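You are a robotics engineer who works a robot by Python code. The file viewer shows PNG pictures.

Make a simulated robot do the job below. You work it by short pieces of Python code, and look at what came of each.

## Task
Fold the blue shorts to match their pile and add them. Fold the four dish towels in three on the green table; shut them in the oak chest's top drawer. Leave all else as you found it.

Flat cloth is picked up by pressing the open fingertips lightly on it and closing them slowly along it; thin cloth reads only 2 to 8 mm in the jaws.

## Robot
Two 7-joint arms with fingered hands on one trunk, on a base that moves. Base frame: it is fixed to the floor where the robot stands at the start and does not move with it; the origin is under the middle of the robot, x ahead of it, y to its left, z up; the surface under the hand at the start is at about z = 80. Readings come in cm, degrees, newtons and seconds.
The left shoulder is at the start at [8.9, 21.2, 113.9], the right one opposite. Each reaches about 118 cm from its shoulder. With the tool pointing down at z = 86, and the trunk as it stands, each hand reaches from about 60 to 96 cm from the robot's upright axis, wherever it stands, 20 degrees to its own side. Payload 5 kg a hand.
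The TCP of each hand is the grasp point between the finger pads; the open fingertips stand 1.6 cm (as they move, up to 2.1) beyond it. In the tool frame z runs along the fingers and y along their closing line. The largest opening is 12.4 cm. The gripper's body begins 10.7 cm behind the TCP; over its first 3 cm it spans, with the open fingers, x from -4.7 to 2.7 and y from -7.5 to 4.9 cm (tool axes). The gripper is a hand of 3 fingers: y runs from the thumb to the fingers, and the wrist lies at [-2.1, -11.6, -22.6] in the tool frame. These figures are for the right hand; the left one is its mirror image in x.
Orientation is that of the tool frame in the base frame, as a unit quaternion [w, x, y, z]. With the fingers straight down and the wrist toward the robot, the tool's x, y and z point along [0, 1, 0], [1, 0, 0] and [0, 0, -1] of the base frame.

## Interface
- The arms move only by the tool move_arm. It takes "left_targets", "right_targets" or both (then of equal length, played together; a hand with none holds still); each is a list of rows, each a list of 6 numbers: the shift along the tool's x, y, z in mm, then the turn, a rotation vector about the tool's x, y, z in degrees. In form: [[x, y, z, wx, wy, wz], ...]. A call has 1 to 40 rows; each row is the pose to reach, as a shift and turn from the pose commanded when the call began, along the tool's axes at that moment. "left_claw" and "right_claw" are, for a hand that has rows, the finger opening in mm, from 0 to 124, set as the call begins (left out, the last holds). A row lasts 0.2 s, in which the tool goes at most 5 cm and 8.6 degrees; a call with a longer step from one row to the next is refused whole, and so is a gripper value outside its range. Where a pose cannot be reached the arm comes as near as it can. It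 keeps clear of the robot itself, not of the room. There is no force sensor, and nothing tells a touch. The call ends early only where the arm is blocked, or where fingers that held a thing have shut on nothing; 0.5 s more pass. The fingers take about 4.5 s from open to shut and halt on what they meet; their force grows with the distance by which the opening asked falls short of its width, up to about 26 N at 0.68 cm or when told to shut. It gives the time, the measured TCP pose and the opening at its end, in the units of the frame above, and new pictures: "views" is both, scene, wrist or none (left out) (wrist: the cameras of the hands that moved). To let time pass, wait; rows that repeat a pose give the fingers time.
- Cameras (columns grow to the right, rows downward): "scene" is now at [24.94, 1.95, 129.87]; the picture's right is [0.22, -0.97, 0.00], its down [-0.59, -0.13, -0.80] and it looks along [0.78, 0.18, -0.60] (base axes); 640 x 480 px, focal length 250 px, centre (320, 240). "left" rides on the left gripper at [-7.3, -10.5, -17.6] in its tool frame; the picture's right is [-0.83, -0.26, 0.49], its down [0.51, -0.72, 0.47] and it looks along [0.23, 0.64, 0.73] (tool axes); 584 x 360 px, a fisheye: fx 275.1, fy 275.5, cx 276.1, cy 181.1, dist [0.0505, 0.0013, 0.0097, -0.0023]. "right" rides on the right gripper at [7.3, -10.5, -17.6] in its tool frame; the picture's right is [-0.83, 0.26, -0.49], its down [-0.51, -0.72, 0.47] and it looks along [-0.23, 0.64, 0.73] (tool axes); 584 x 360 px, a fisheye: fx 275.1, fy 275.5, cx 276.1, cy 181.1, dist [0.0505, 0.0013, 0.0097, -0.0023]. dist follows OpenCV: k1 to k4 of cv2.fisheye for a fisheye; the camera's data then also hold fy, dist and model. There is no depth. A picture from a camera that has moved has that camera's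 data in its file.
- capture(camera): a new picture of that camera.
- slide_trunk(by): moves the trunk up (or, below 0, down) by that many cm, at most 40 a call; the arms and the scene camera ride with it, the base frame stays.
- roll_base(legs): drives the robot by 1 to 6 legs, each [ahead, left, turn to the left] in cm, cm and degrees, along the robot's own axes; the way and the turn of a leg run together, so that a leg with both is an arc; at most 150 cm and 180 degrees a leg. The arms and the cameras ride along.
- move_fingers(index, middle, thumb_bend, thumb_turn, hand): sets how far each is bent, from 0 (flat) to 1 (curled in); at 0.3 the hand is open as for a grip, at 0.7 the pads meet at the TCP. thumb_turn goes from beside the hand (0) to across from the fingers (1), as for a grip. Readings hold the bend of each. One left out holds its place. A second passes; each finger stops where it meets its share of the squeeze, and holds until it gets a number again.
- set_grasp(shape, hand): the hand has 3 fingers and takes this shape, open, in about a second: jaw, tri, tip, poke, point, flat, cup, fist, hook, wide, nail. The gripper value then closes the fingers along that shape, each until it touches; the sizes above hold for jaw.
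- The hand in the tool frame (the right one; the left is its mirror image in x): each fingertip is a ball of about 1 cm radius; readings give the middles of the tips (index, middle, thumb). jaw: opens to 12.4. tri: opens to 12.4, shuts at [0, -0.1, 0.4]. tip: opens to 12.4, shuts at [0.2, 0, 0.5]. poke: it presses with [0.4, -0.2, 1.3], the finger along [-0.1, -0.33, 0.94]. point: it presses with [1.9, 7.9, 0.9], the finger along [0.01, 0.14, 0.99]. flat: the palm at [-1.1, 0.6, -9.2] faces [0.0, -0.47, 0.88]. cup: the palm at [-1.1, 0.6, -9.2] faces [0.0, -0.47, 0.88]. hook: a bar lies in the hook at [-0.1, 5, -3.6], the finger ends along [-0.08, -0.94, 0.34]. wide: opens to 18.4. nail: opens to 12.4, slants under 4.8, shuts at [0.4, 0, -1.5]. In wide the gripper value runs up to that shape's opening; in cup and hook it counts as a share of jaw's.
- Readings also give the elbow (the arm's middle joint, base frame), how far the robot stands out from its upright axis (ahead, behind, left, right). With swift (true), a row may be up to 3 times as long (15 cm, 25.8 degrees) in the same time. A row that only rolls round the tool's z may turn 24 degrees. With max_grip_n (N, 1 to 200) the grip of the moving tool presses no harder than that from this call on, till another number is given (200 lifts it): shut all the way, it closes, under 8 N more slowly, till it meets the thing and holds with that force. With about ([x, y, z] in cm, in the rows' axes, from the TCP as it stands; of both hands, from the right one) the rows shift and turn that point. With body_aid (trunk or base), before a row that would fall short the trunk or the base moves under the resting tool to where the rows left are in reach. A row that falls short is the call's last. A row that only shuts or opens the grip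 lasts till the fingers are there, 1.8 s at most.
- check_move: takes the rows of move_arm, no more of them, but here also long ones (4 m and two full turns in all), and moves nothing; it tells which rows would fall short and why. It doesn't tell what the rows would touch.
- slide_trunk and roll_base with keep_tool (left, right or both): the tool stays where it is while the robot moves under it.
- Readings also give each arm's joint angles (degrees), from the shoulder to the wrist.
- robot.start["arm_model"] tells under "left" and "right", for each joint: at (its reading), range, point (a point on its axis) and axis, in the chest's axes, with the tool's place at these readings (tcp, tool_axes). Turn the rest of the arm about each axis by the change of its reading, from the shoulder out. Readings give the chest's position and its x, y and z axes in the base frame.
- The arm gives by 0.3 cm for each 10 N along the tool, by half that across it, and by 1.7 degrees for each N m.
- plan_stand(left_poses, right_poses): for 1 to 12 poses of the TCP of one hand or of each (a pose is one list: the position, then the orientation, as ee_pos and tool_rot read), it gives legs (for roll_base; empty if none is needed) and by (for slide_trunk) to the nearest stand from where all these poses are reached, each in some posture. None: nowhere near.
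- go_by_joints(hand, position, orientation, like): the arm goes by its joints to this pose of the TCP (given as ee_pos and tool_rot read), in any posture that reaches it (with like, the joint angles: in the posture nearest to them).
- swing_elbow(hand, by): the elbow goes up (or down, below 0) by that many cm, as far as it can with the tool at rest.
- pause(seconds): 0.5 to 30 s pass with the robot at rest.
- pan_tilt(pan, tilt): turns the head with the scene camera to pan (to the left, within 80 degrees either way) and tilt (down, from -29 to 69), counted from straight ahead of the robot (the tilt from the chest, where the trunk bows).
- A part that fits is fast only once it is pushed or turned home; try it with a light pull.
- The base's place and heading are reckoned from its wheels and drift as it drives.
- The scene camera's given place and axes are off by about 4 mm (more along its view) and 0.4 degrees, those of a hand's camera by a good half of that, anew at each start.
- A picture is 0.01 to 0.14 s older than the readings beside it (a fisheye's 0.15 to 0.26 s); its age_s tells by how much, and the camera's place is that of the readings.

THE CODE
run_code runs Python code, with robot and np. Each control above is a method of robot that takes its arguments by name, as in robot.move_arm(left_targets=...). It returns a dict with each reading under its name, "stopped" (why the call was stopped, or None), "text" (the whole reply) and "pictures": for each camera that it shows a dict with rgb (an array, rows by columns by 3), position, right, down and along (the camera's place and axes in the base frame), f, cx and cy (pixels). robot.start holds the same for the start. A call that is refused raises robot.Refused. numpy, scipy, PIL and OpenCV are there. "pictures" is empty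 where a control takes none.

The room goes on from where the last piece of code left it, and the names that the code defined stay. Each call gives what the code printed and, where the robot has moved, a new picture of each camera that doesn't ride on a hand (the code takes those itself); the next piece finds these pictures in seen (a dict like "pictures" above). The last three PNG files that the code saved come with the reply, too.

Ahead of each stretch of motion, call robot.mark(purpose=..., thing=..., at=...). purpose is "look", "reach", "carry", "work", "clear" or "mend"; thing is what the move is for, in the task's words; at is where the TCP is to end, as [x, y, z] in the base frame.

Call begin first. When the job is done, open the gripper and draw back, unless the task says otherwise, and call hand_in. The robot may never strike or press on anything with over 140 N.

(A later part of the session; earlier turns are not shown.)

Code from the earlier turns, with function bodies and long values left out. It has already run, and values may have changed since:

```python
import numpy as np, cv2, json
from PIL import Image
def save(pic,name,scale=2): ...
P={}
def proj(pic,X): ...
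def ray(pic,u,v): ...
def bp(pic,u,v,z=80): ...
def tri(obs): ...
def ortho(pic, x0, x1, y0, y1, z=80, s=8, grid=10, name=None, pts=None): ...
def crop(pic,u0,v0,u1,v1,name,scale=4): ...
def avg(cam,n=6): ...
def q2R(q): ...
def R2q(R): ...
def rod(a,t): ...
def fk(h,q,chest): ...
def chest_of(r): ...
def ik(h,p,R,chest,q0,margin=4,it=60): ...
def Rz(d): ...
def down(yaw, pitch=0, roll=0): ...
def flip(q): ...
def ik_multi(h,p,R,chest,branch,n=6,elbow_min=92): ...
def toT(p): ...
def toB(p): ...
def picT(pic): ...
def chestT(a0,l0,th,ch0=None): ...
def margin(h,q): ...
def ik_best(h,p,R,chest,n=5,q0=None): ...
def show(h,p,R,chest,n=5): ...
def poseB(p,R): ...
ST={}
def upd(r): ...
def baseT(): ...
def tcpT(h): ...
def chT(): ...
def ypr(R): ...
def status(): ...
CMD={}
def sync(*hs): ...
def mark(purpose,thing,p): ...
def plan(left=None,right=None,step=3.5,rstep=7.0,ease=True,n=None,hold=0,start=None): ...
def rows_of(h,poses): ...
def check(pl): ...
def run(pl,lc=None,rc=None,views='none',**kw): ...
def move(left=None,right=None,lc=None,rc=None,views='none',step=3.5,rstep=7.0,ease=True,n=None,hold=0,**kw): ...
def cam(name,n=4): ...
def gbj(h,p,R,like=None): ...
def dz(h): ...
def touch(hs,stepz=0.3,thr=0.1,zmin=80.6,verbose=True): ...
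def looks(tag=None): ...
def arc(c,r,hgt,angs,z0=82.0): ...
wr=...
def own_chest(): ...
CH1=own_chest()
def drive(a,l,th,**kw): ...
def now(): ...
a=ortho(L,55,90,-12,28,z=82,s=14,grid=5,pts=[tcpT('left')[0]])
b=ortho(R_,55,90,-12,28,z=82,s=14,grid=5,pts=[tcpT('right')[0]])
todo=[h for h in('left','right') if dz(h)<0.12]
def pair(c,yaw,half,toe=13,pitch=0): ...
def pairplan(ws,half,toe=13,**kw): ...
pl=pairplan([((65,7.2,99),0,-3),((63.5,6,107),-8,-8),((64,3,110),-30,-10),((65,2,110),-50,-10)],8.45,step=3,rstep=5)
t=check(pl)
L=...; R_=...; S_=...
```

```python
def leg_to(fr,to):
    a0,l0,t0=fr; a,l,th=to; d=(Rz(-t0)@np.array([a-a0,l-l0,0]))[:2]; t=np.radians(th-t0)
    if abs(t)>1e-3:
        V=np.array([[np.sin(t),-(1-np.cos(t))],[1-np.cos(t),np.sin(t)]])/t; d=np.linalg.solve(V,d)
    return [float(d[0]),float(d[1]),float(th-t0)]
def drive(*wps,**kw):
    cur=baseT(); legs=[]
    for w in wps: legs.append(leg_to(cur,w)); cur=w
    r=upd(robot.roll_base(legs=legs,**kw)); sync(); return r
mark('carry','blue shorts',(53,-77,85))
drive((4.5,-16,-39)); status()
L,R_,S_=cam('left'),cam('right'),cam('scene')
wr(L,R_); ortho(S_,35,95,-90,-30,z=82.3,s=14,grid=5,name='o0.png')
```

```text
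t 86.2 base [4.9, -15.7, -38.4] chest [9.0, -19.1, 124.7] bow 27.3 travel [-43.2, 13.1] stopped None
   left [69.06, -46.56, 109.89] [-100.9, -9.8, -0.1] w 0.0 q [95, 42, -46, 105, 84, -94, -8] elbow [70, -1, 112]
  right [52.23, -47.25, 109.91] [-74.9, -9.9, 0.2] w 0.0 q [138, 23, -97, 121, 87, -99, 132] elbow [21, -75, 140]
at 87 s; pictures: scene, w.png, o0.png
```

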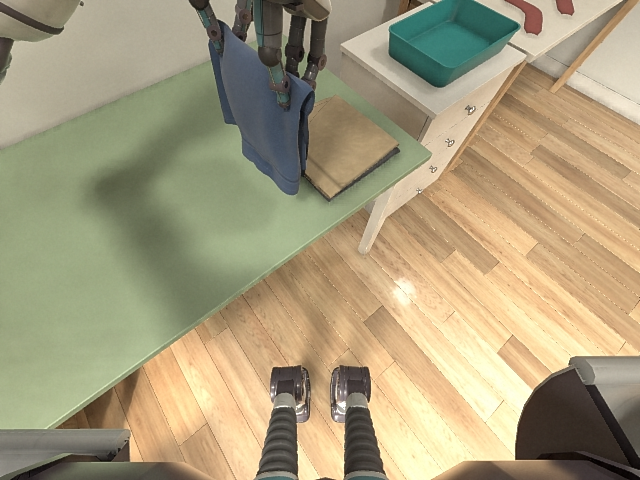

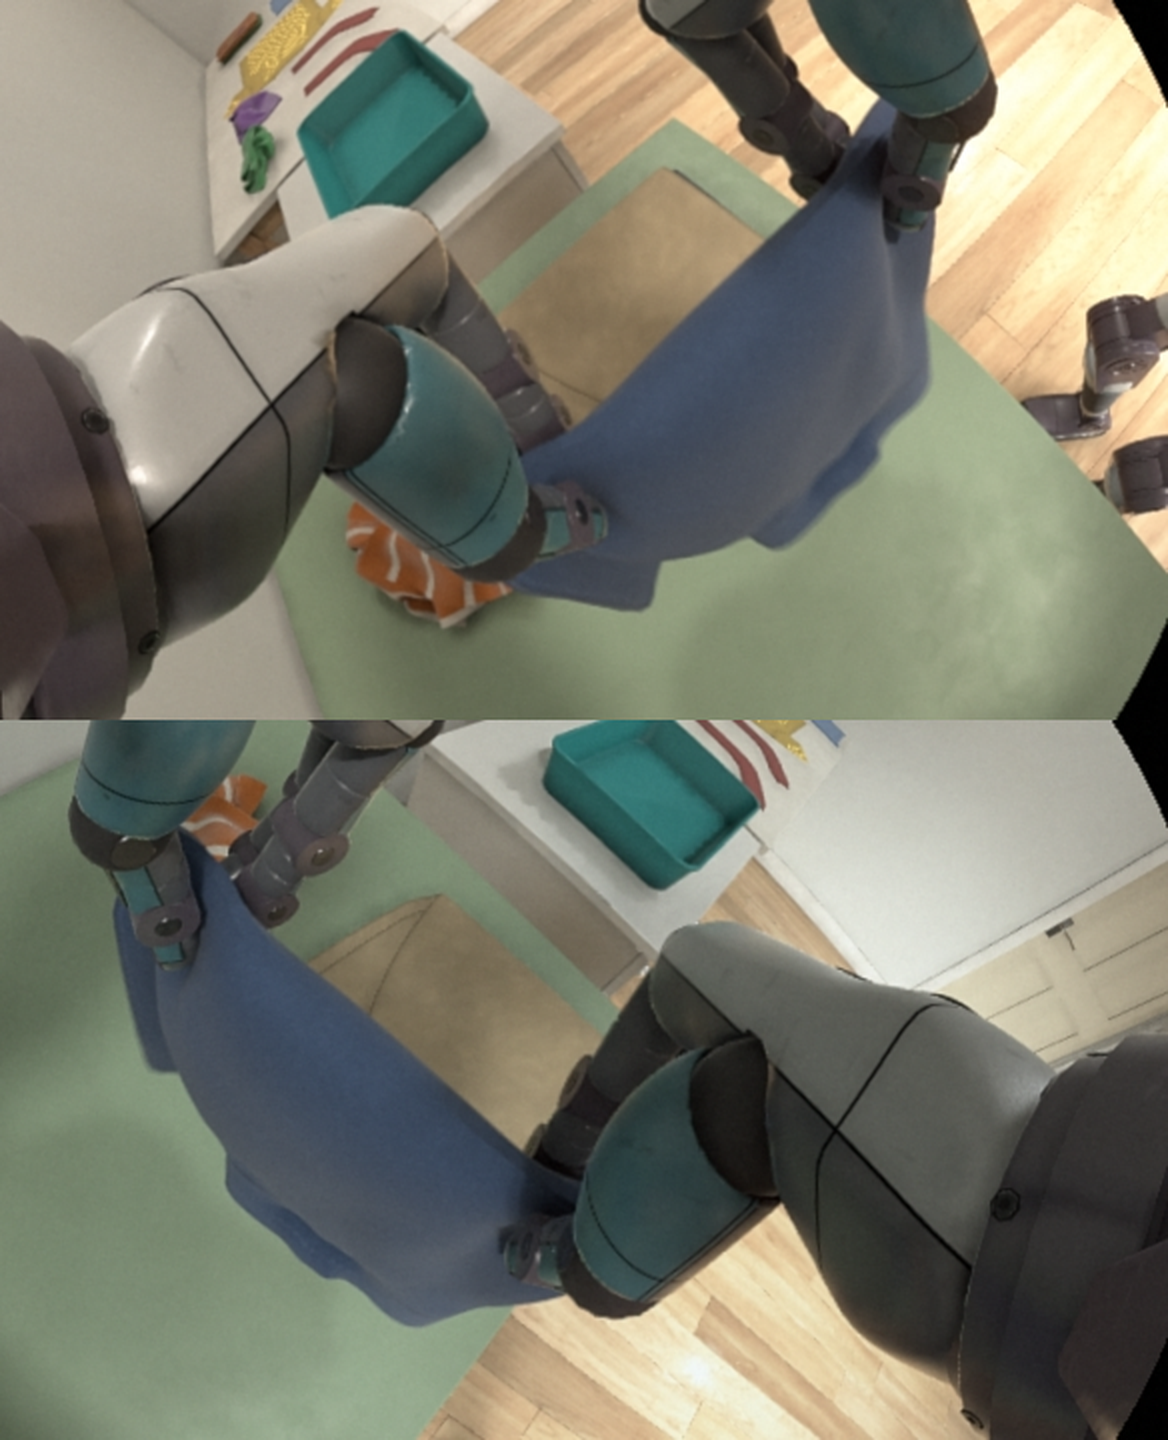

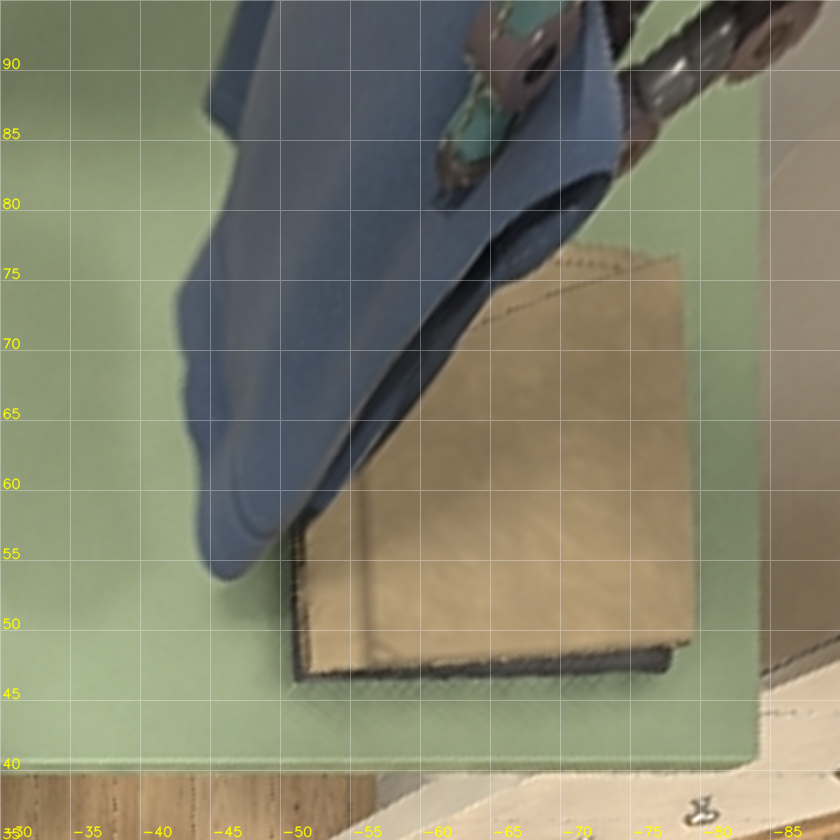

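```python
pl=pairplan([((61,-49.5,106),-88.5,-10),((61.2,-56,100.5),-88,-12),((61.3,-65,94),-88,-16),((61.4,-73,88.5),-88,-20)],8.45,step=2.5,rstep=5)
t=check(pl); print(t)
if t.startswith('every row'):
    run(pl); status()
    L,R_,S_=cam('left'),cam('right'),cam('scene')
    wr(L,R_); save(S_,'s.png')
    Image.fromarray(np.hstack([ortho(q,40,85,-88,-40,z=84,s=11,grid=5) for q in (L,R_,S_)])).save('o0.png')
```

```text
every row is in reach
left fingertips at the last pose, as now bent (base frame): [[85.8, -51.7, 88.1], [88.0, -51.4, 88.1], [86.1, -49.3, 88.9]]
right fingertips at the last pose, as now bent (base frame): [[70.9, -56.1, 88.2], [69.2, -57.4, 88.0], [69.0, -54.8, 89.1]]
t 92.8 base [4.9, -15.7, -38.3] chest [9.0, -19.0, 124.8] bow 27.2 travel [-43.2, 13.1] stopped None
   left [69.82, -72.68, 88.43] [-101.1, -20.2, -0.2] w 0.0 q [97, 10, -62, 60, 66, -83, -20] elbow [62, -27, 109]
  right [53.03, -73.17, 88.48] [-75.0, -19.8, 0.1] w 0.0 q [122, 42, -109, 102, 73, -77, 102] elbow [9, -83, 126]
at 93 s; pictures: scene, w.png, s.png, o0.png
```

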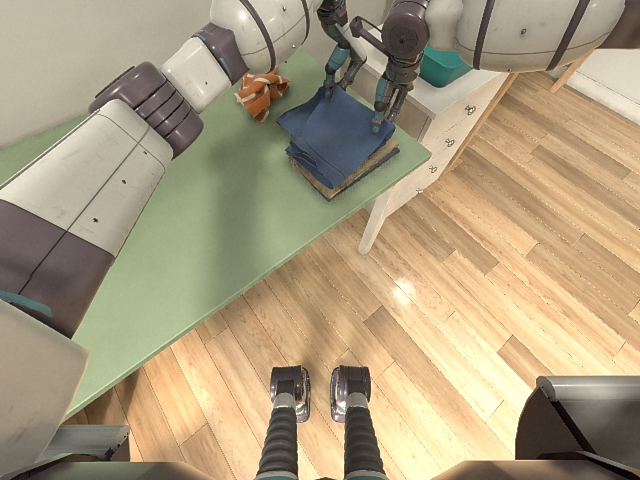

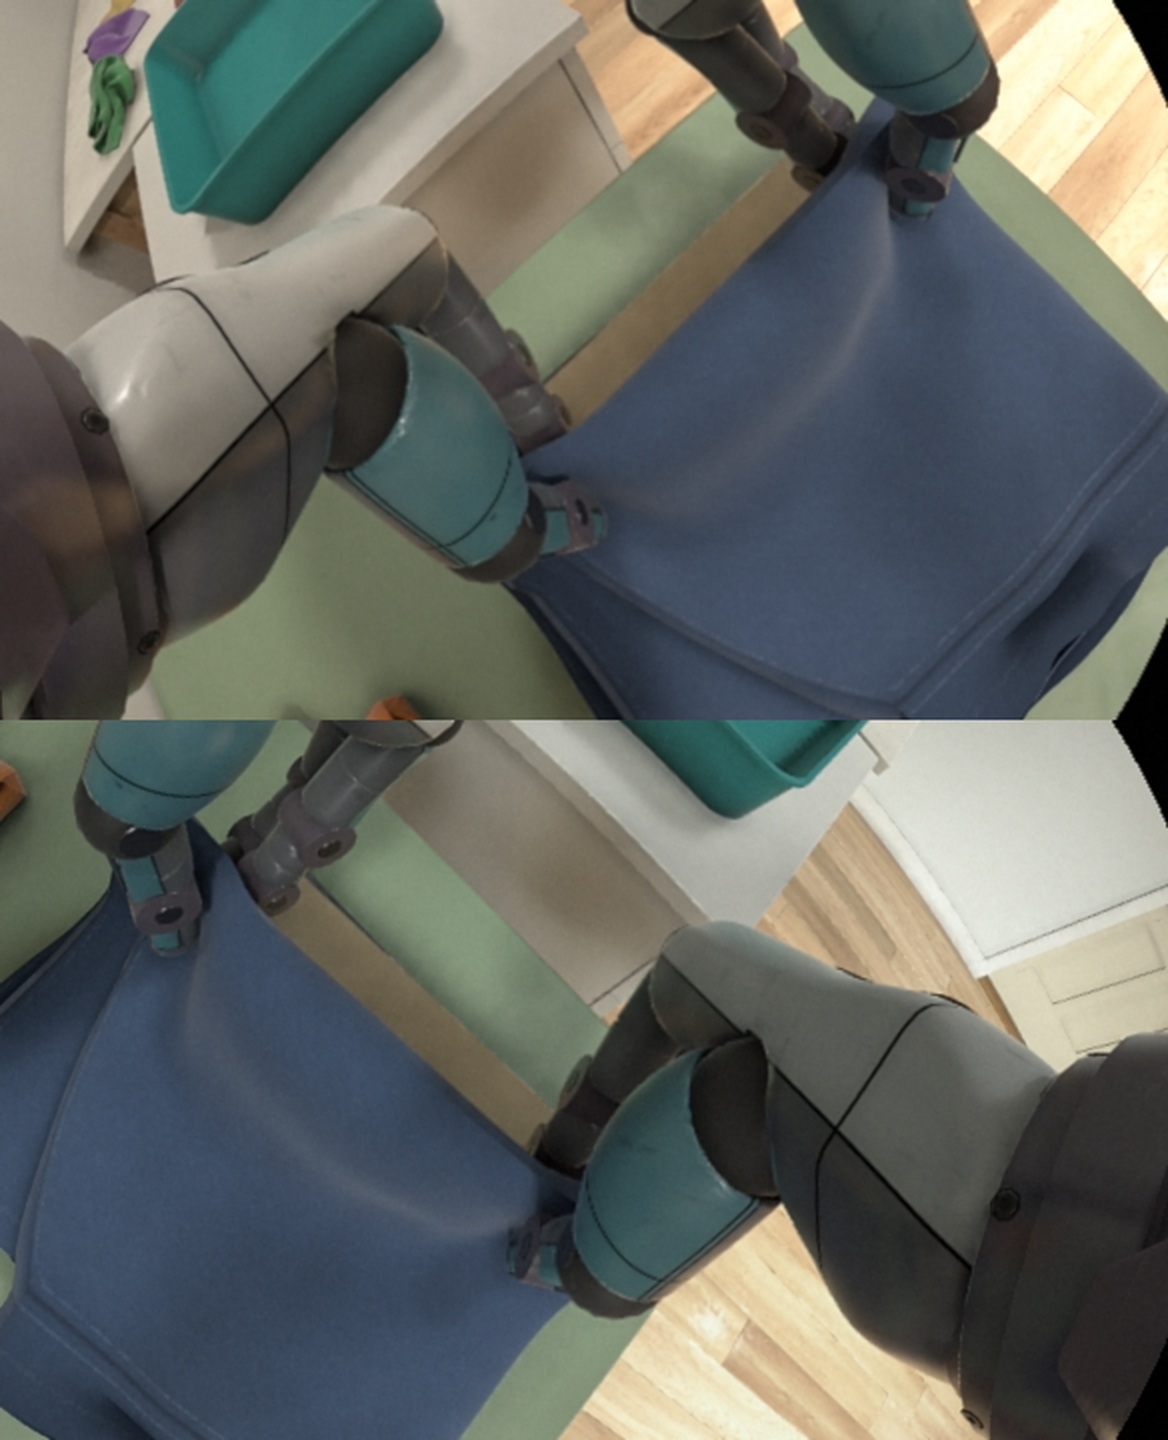

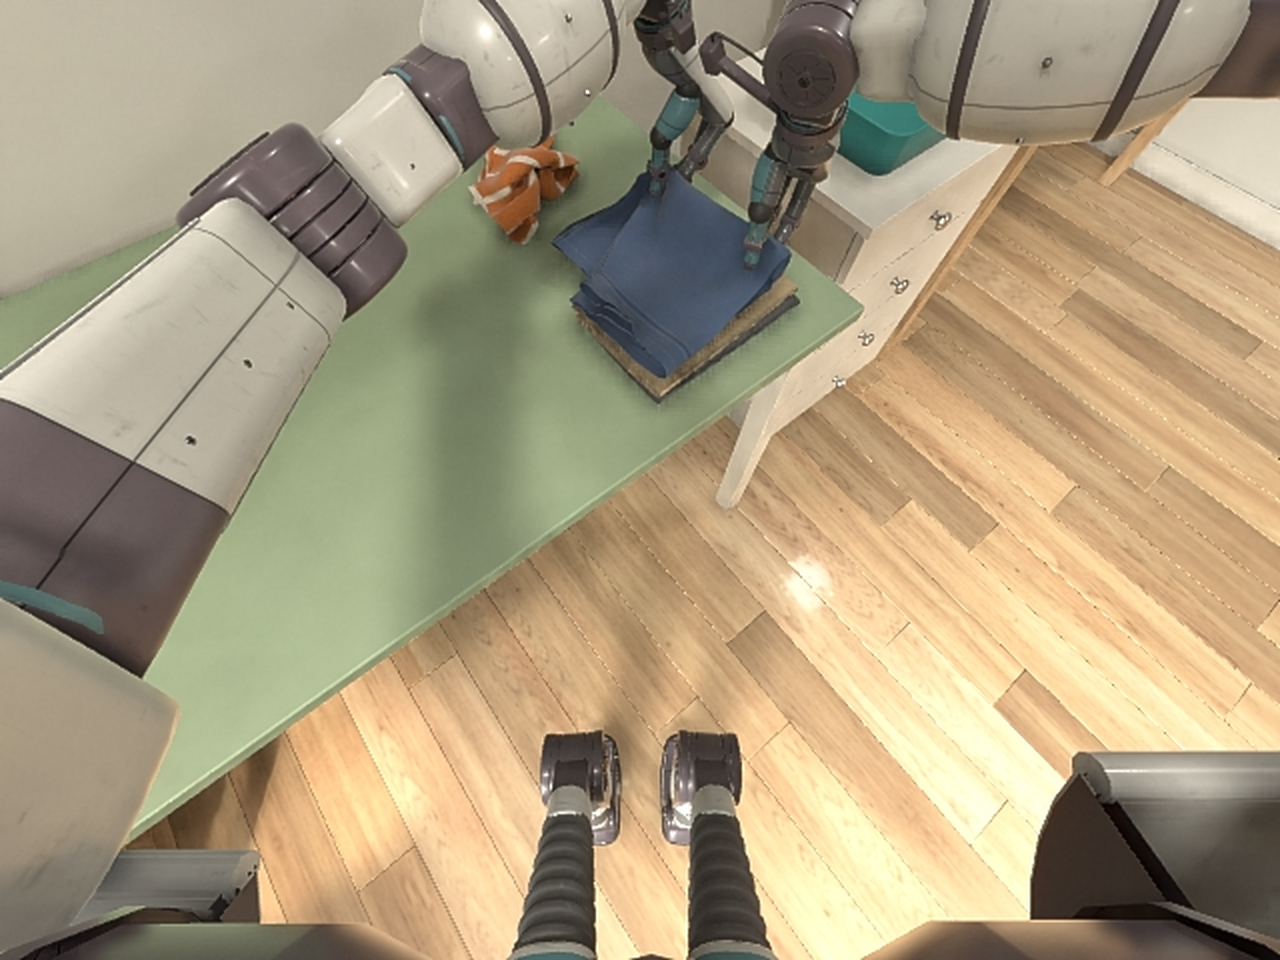

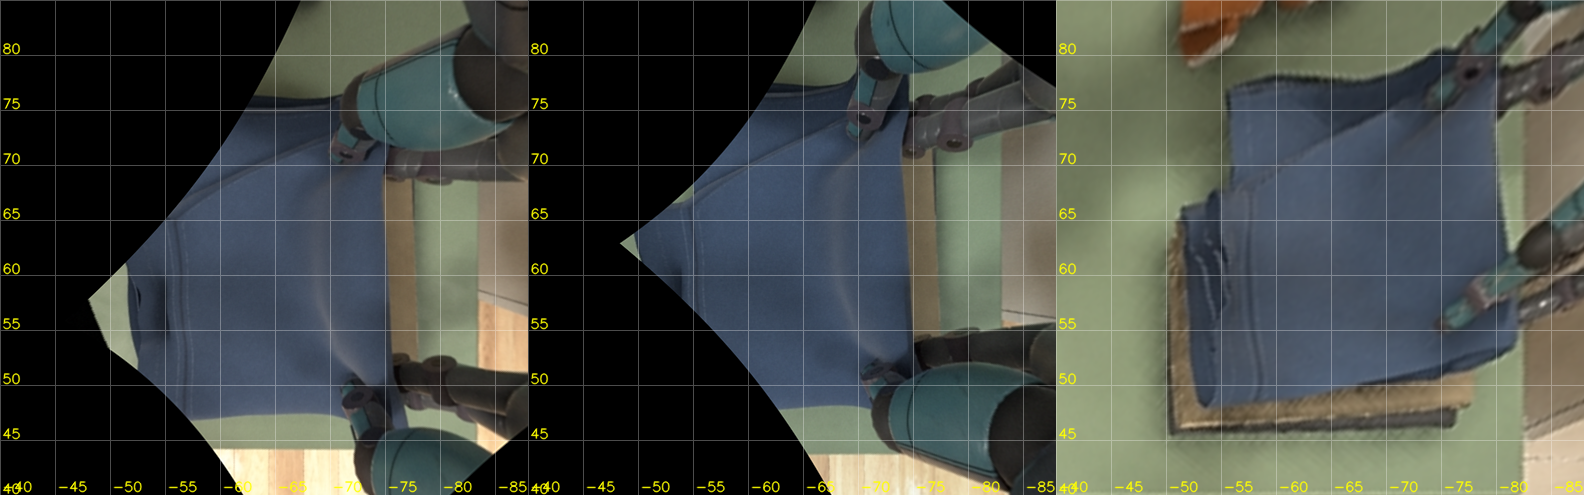

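```python
run(pairplan([((61.1,-74.5,86.1),-88,-18)],8.45,step=1.5)); 
mark('clear','blue shorts',(58,-72,97))
run(pairplan([((61.1,-75.2,86.5),-88,-14)],8.45,n=9,ease=False),lc=56,rc=56); status()
L0,R0_=cam('left'),cam('right')
pl=pairplan([((61.1,-77.5,88.2),-88,-10),((61.5,-78,93),-87,-5),((64,-72,99),-75,0)],9.5,step=3.5); print(check(pl)[:60])
run(pl); status()
L,R_,S_=cam('left'),cam('right'),cam('scene')
wr(L,R_); crop(S_,255,75,425,215,'c0.png',7)
Image.fromarray(np.hstack([ortho(q,40,85,-88,-40,z=84,s=11,grid=5) for q in (L,R_,S_)])).save('o0.png')
```

```text
t 96.5 base [4.9, -15.7, -38.4] chest [9.0, -19.0, 124.8] bow 27.2 travel [-43.2, 13.1] stopped None
   left [69.6, -74.85, 86.51] [-101.0, -14.3, -0.0] w 5.67 q [94, 10, -61, 59, 66, -77, -22] elbow [62, -27, 107]
  right [52.63, -75.41, 86.5] [-75.1, -14.4, 0.1] w 5.61 q [121, 42, -111, 103, 66, -76, 104] elbow [9, -83, 125]
every row is in reach
left fingertips at the last pose, as n
t 98.6 base [4.9, -15.7, -38.4] chest [9.0, -19.0, 124.8] bow 27.2 travel [-43.2, 13.1] stopped None
   left [73.17, -69.47, 99.0] [-88.2, 0.1, -0.0] w 5.67 q [93, 23, -52, 80, 65, -74, -5] elbow [67, -17, 107]
  right [54.85, -74.33, 99.05] [-62.0, 0.1, -0.1] w 5.61 q [131, 42, -110, 112, 58, -80, 99] elbow [8, -83, 132]
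at 99 s; pictures: scene, w.png, c0.png, o0.png
```

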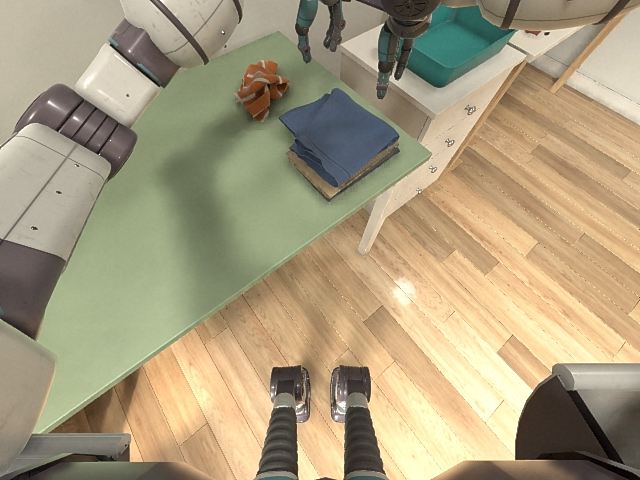

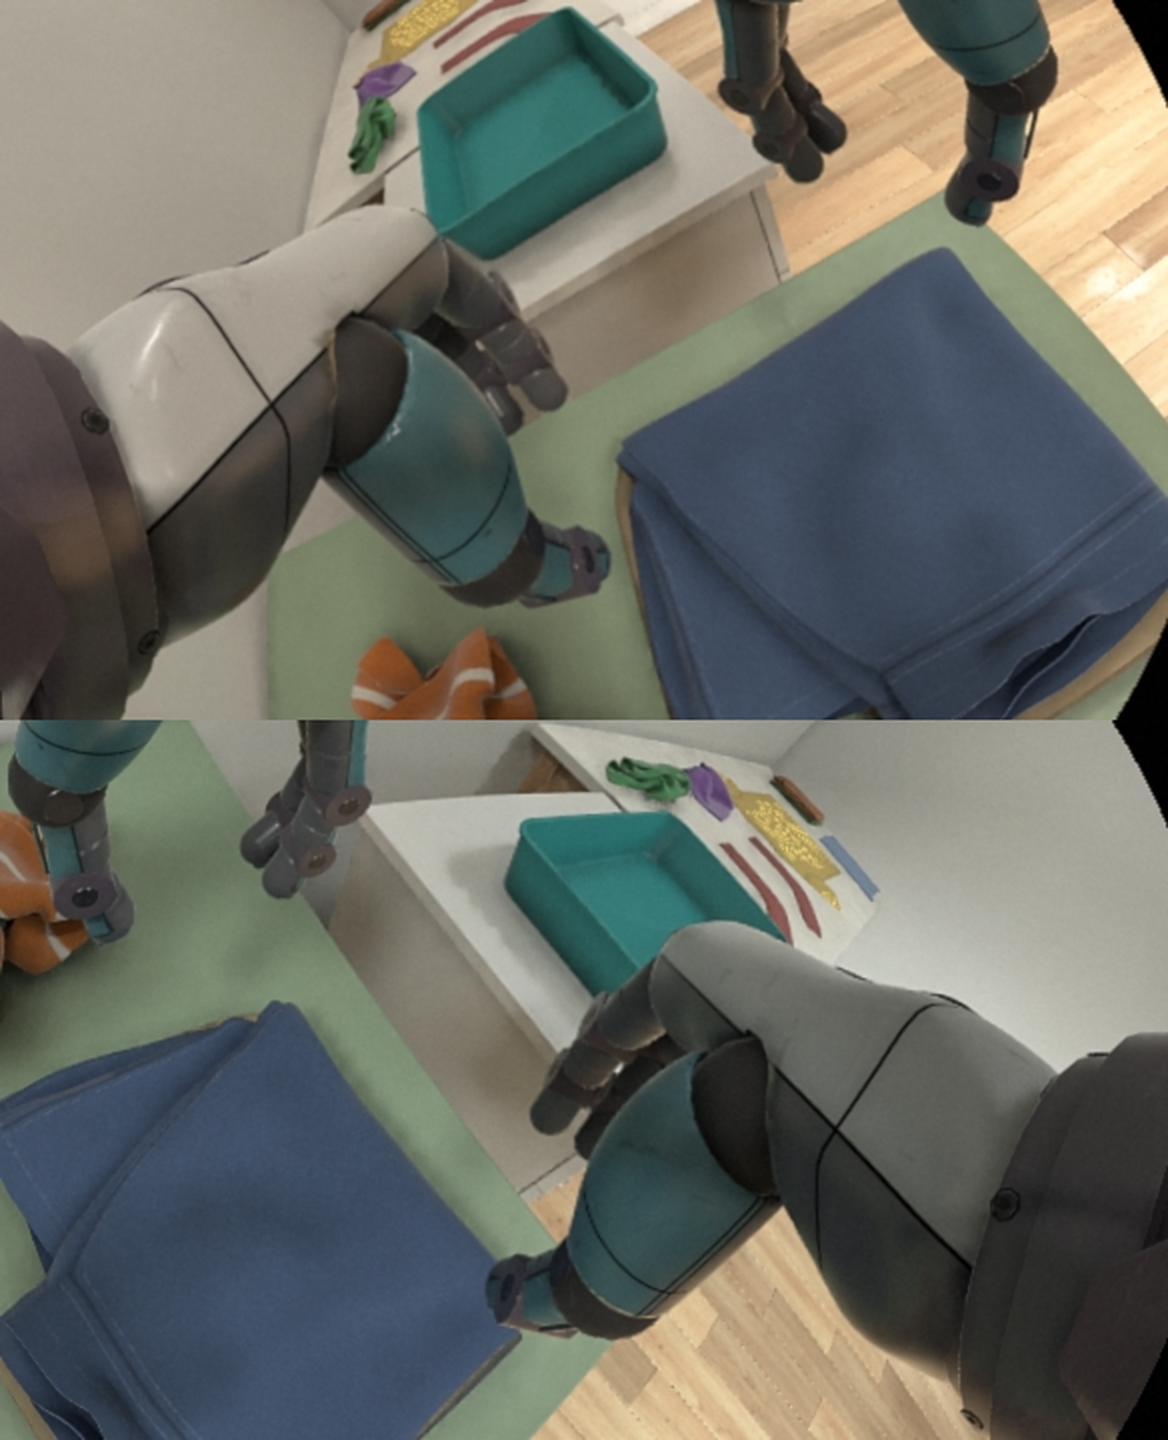

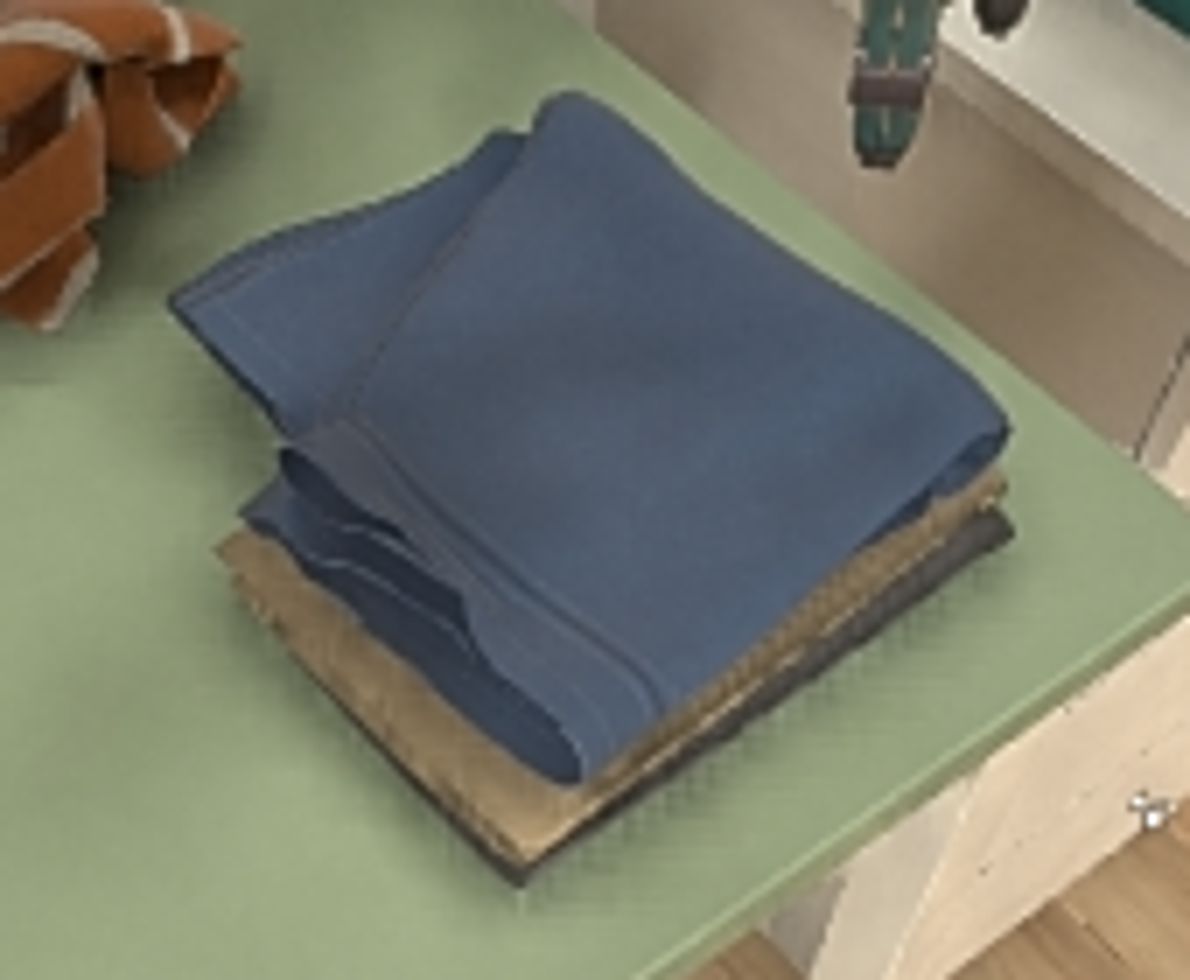

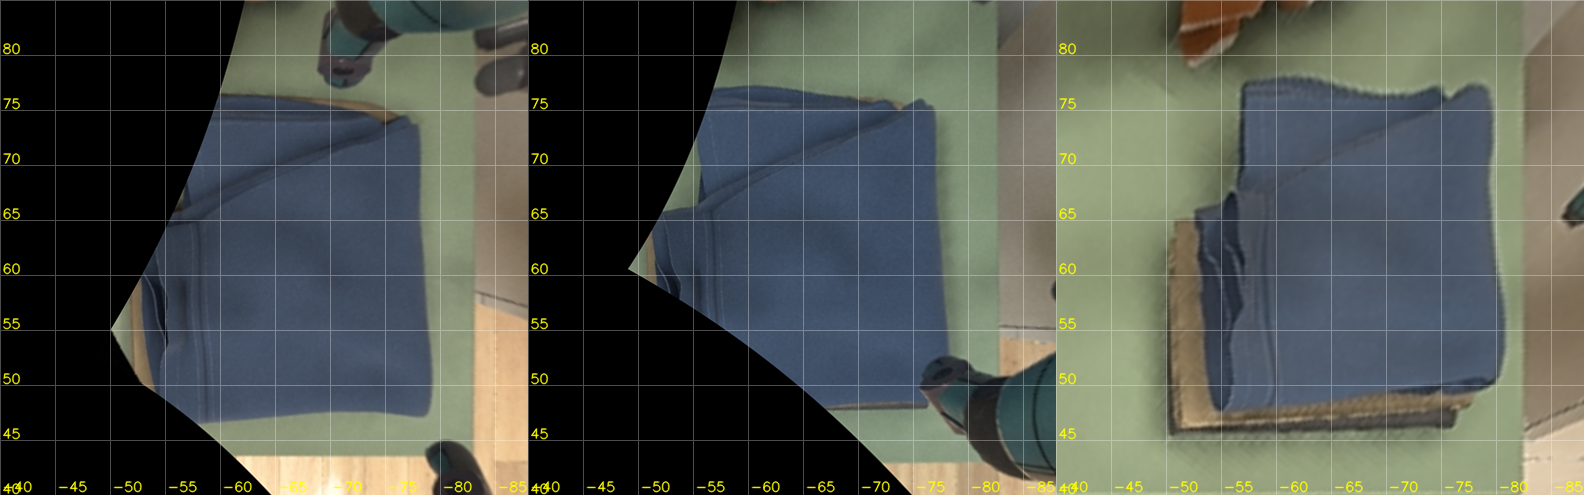

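```python
P['g1S']=S_; P['g1L']=L; P['g1R']=R_
def zoom(pic,X,rad=16,size=520):
    # virtual pinhole looking at X, upright
    p=np.asarray(pic['position']); z=np.asarray(X,float)-p; d=np.linalg.norm(z); z/=d
    x=np.cross(z,[0,0,1.]); x/=np.linalg.norm(x); y=np.cross(z,x); f=size/2*d/rad
    g=(np.arange(size)+.5-size/2)/f
    W=p+z[None,None]*10+10*(g[None,:,None]*x+g[:,None,None]*y)
    uv=proj(pic,W).astype(np.float32)
    im=cv2.remap(np.asarray(pic['rgb']).astype(np.uint8),uv[...,0]-.5,uv[...,1]-.5,cv2.INTER_CUBIC)
    return dict(rgb=im,position=p,right=x,down=y,along=z,f=f,cx=size/2,cy=size/2)
def sheet(pics,name,cols=3,ticks=True):
    ims=[]
    for i,q in enumerate(pics):
        im=np.ascontiguousarray(q['rgb']).copy(); H,W=im.shape[:2]
        if ticks:
            for t in range(100,W,100): cv2.line(im,(t,0),(t,8),(255,255,0),1); cv2.putText(im,str(t),(t-14,20),cv2.FONT_HERSHEY_SIMPLEX,0.4,(255,255,0),1,cv2.LINE_AA)
            for t in range(100,H,100): cv2.line(im,(0,t),(8,t),(255,255,0),1); cv2.putText(im,str(t),(10,t+4),cv2.FONT_HERSHEY_SIMPLEX,0.4,(255,255,0),1,cv2.LINE_AA)
        cv2.putText(im,'#%d'%i,(4,H-8),cv2.FONT_HERSHEY_SIMPLEX,0.6,(0,255,255),2,cv2.LINE_AA); ims.append(im)
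    while len(ims)%cols: ims.append(np.zeros_like(ims[0]))
    Image.fromarray(np.vstack([np.hstack(ims[i:i+cols]) for i in range(0,len(ims),cols)])).save(name)
Xo=(95,-61,82)
Z=[zoom(q,Xo,17,500) for q in (P['g1S'],P['s1'],picT(P['sR']),P['l1'],P['g1L'],P['g1R'])]
sheet(Z,'z.png')
```

```text
at 99 s; pictures: z.png
```

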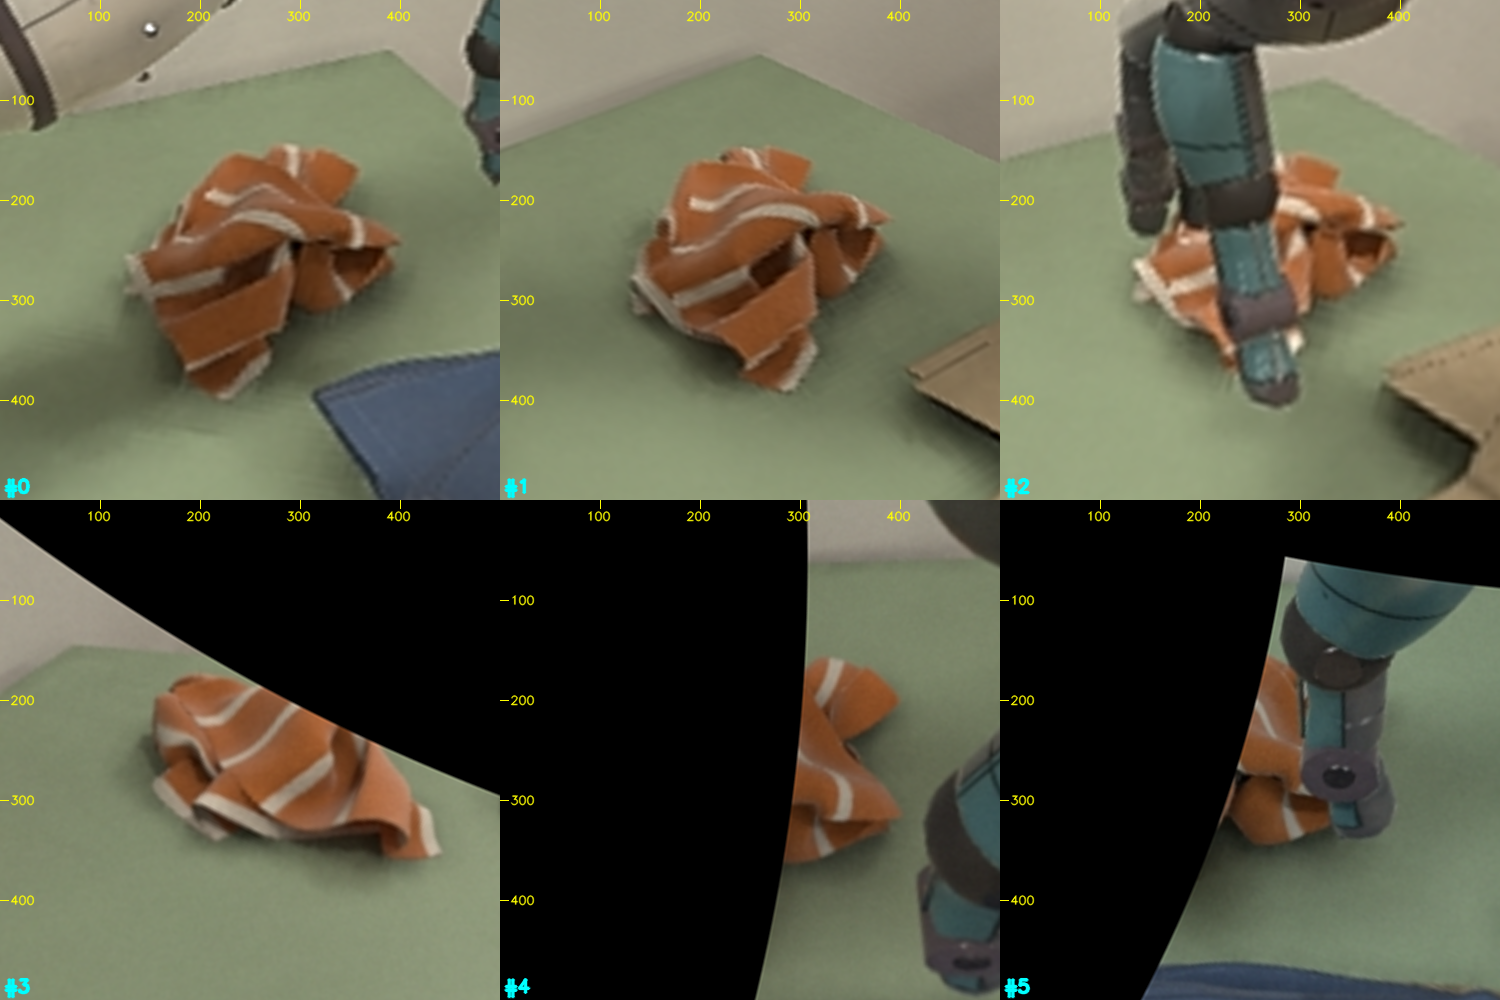

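```python
print(tri([(Z[0],224,399),(Z[1],287,391),(Z[3],441,354)]))
mark('reach','orange dish towel',(83,-53,82))
pl=plan(left=[((76,-60,96),down(-55)),((80,-52,88),down(-25))],right=[((56,-70,99),down(-45)),((58,-68,99),down(-22))],step=4)
t=check(pl); print(t[:80])
run(pl,lc=42); status()
L,R_,S_=cam('left'),cam('right'),cam('scene')
wr(L,R_)
Z=[zoom(q,(86,-55,81),13,500) for q in (L,R_,S_)]; sheet(Z,'z.png')
```

```text
(array([ 82.44155799, -53.30479582,  80.74822033]), [[-6.1, 3.4], [6.2, 1.1], [-4.3, -4.9]])
every row is in reach
left fingertips at the last pose, as now bent (base frame)
t 101.5 base [4.9, -15.7, -38.4] chest [9.0, -19.0, 124.8] bow 27.2 travel [-43.2, 13.1] stopped None
   left [80.03, -51.93, 88.01] [-25.0, 0.1, 0.1] w 4.09 q [78, 37, -52, 101, 29, -87, 59] elbow [65, -2, 100]
  right [57.95, -67.91, 99.06] [-21.9, 0.0, 0.0] w 5.61 q [131, 44, -110, 113, 61, -56, 65] elbow [7, -83, 132]
at 101 s; pictures: scene, w.png, z.png
```

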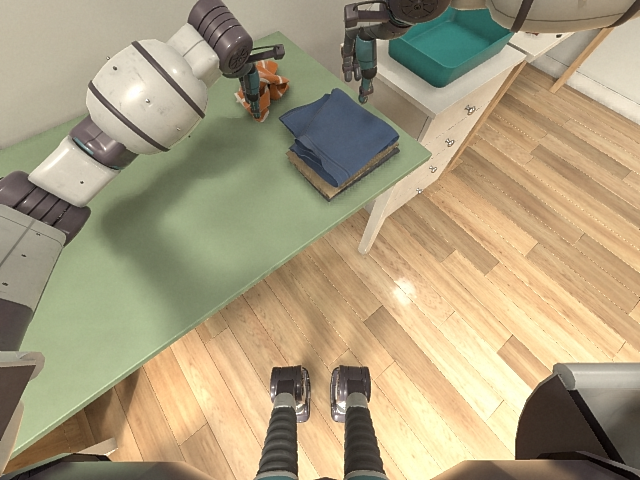

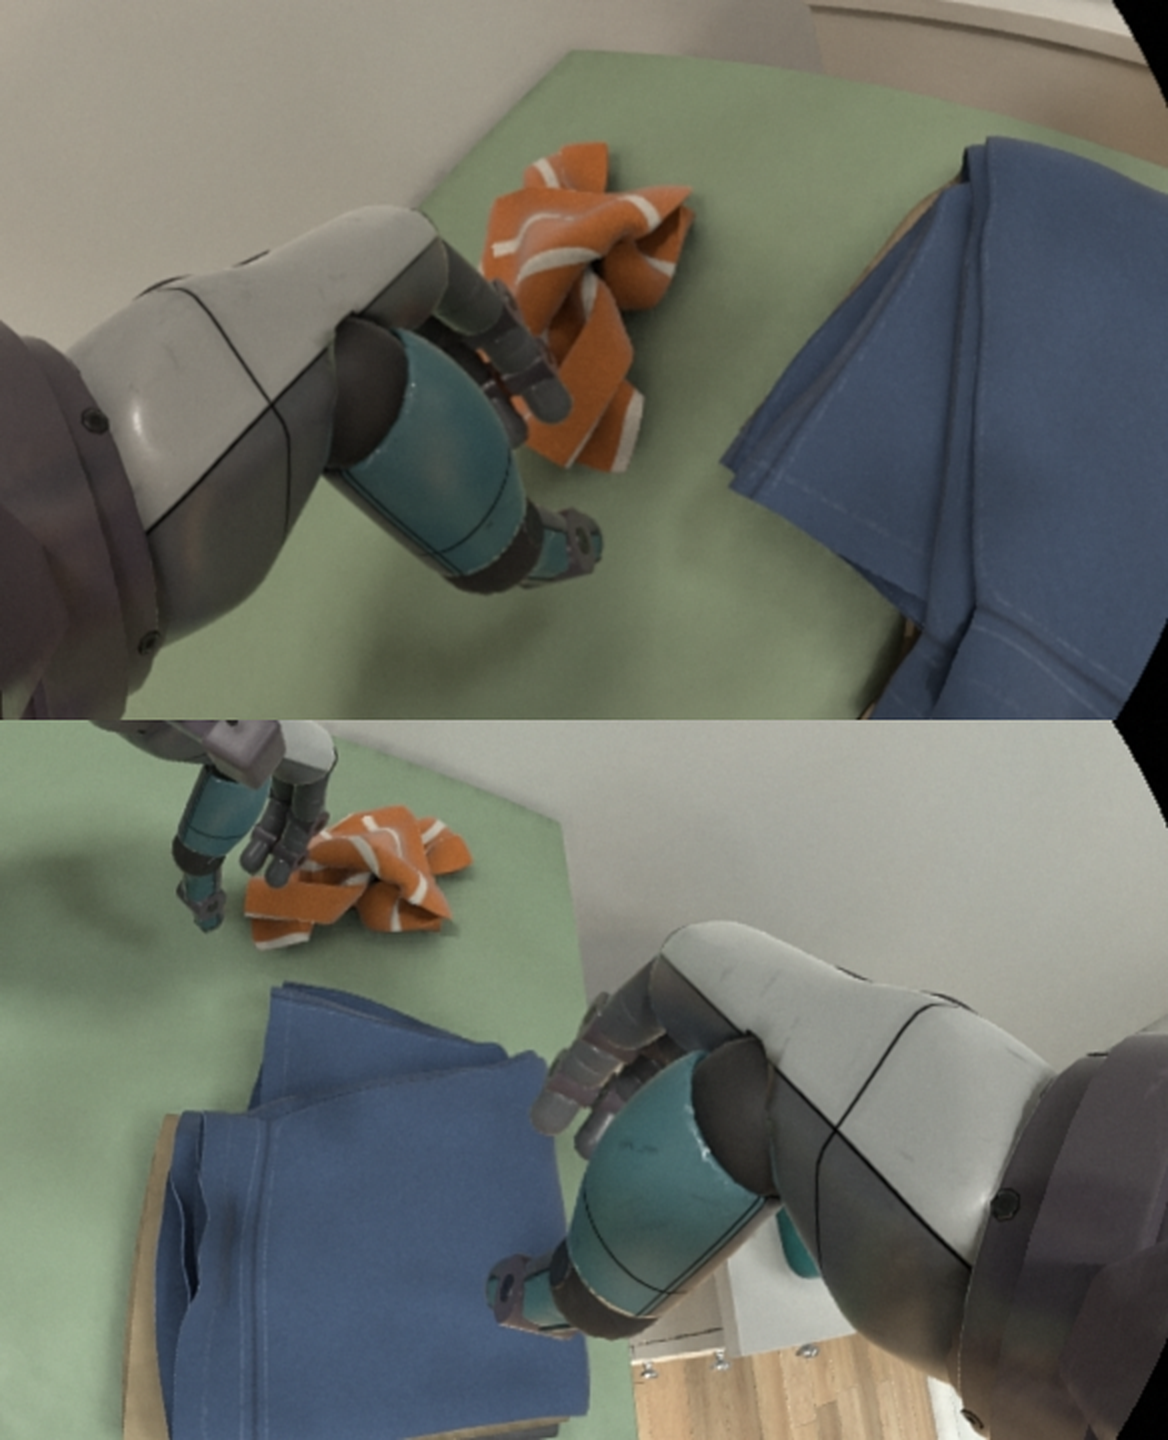

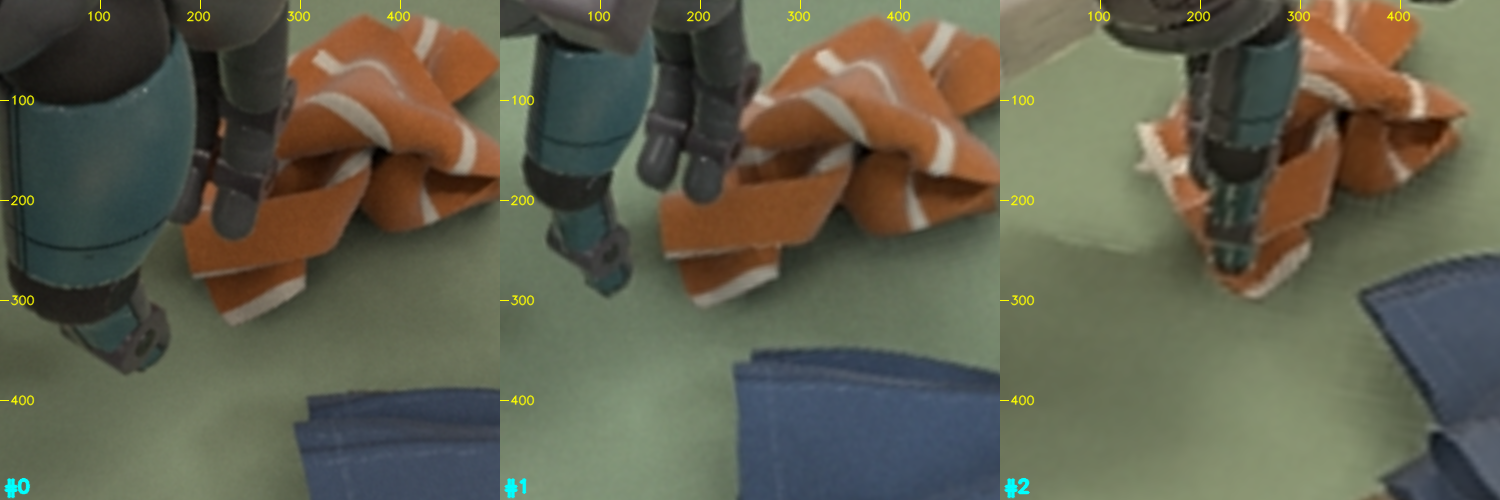

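```python
now(); status()
def T2(*o):
    X,e=tri([(Z[i],u,v) for i,u,v in o]); print(np.round(X,1),e); return X
T2((0,231,325),(1,197,306),(2,249,298)); T2((0,193,279),(1,165,256)); T2((0,305,283),(1,279,272),(2,309,254)); T2((0,333,250),(1,313,239))
print(bp(Z[0],231,325,80.5),bp(Z[0],193,279,82))
Image.fromarray(np.hstack([ortho(q,74,98,-66,-42,z=80.8,s=24,grid=2) for q in (L,R_)])).save('o0.png')
```

```text
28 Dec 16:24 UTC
t 101.5 base [4.9, -15.7, -38.4] chest [9.0, -19.0, 124.8] bow 27.2 travel [-43.2, 13.1] stopped None
   left [80.03, -51.93, 88.01] [-25.0, 0.1, 0.1] w 4.09 q [78, 37, -52, 101, 29, -87, 59] elbow [65, -2, 100]
  right [57.95, -67.91, 99.06] [-21.9, 0.0, 0.0] w 5.61 q [131, 44, -110, 113, 61, -56, 65] elbow [7, -83, 132]
[ 81.1 -53.2  82. ] [[-15.0, -1.9], [9.3, 0.2], [5.5, 1.0]]
[ 80.5 -52.1  86.3] [[-11.5, 5.1], [10.6, -3.4]]
[ 82.6 -56.9  82.8] [[-10.0, -0.1], [6.5, 3.3], [2.1, -3.3]]
[ 81.9 -58.2  86.2] [[-1.2, 1.3], [1.2, -1.1]]
[ 81.86806494 -53.8945136   80.5       ] [ 83.61665261 -52.14924969  82.        ]
at 101 s; pictures: o0.png
```

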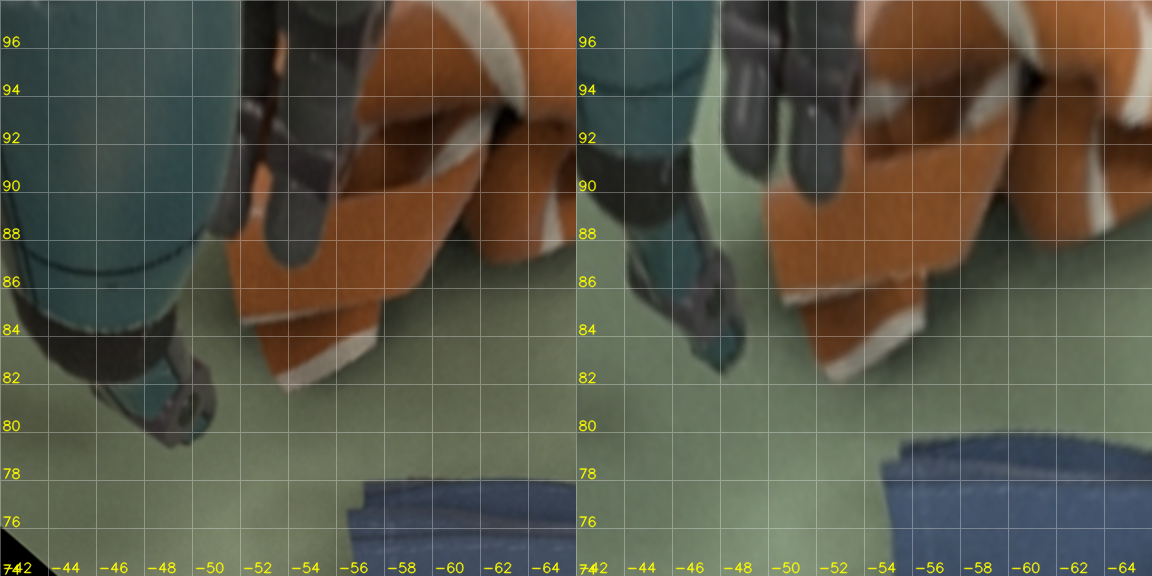

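```python
move(left=[((81.5,-53.6,85),down(-17)),((82.0,-54.2,81.55),down(-15,1))],lc=48,step=1.5); status()
if dz('left')<0.12: touch(['left'],stepz=0.3,thr=0.15)
move(left=[CMD['left'][0]],lc=0,n=1); status(); print(ST['left_fingertips'])
L0=cam('left')
mark('carry','orange dish towel',(80,-35,110))
move(left=[((82,-53.8,86),down(-15,0)),((85,-50,98),down(-20,5))],step=3); status()
L,R_,S_=cam('left'),cam('right'),cam('scene')
wr(L,R_); save(L0,'l.png',1.5); crop(S_,160,0,400,180,'c0.png',5)
```

```text
t 103.3 base [4.9, -15.7, -38.3] chest [9.0, -19.0, 124.7] bow 27.3 travel [-43.2, 13.1] stopped None
   left [82.07, -54.14, 81.73] [-14.9, 1.1, -0.0] w 4.74 q [76, 32, -54, 93, 21, -86, 67] elbow [64, -6, 98]
  right [57.93, -67.87, 99.04] [-21.9, 0.1, 0.1] w 5.61 q [132, 44, -110, 113, 61, -56, 65] elbow [7, -83, 132]
t 106.4 base [4.9, -15.7, -38.4] chest [9.0, -19.0, 124.7] bow 27.3 travel [-43.2, 13.1] stopped None
   left [82.03, -54.18, 81.77] [-15.0, 1.1, -0.1] w 0.0 q [76, 32, -54, 93, 21, -86, 67] elbow [64, -6, 98]
  right [57.91, -67.91, 99.03] [-21.9, 0.1, 0.1] w 5.61 q [132, 44, -110, 113, 61, -56, 65] elbow [7, -83, 132]
[[-0.82, 0.44, 0.59], [1.45, 0.32, 0.4], [0.33, -0.3, 0.23]]
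t 108.5 base [4.9, -15.7, -38.3] chest [9.0, -19.0, 124.8] bow 27.3 travel [-43.2, 13.1] stopped None
   left [85.02, -49.92, 98.0] [-20.0, 4.9, 0.3] w 0.0 q [84, 39, -49, 102, 29, -92, 58] elbow [67, -2, 105]
  right [57.99, -67.96, 98.99] [-21.9, 0.1, 0.1] w 5.61 q [131, 44, -110, 113, 61, -56, 65] elbow [7, -83, 132]
at 108 s; pictures: scene, w.png, l.png, c0.png
```

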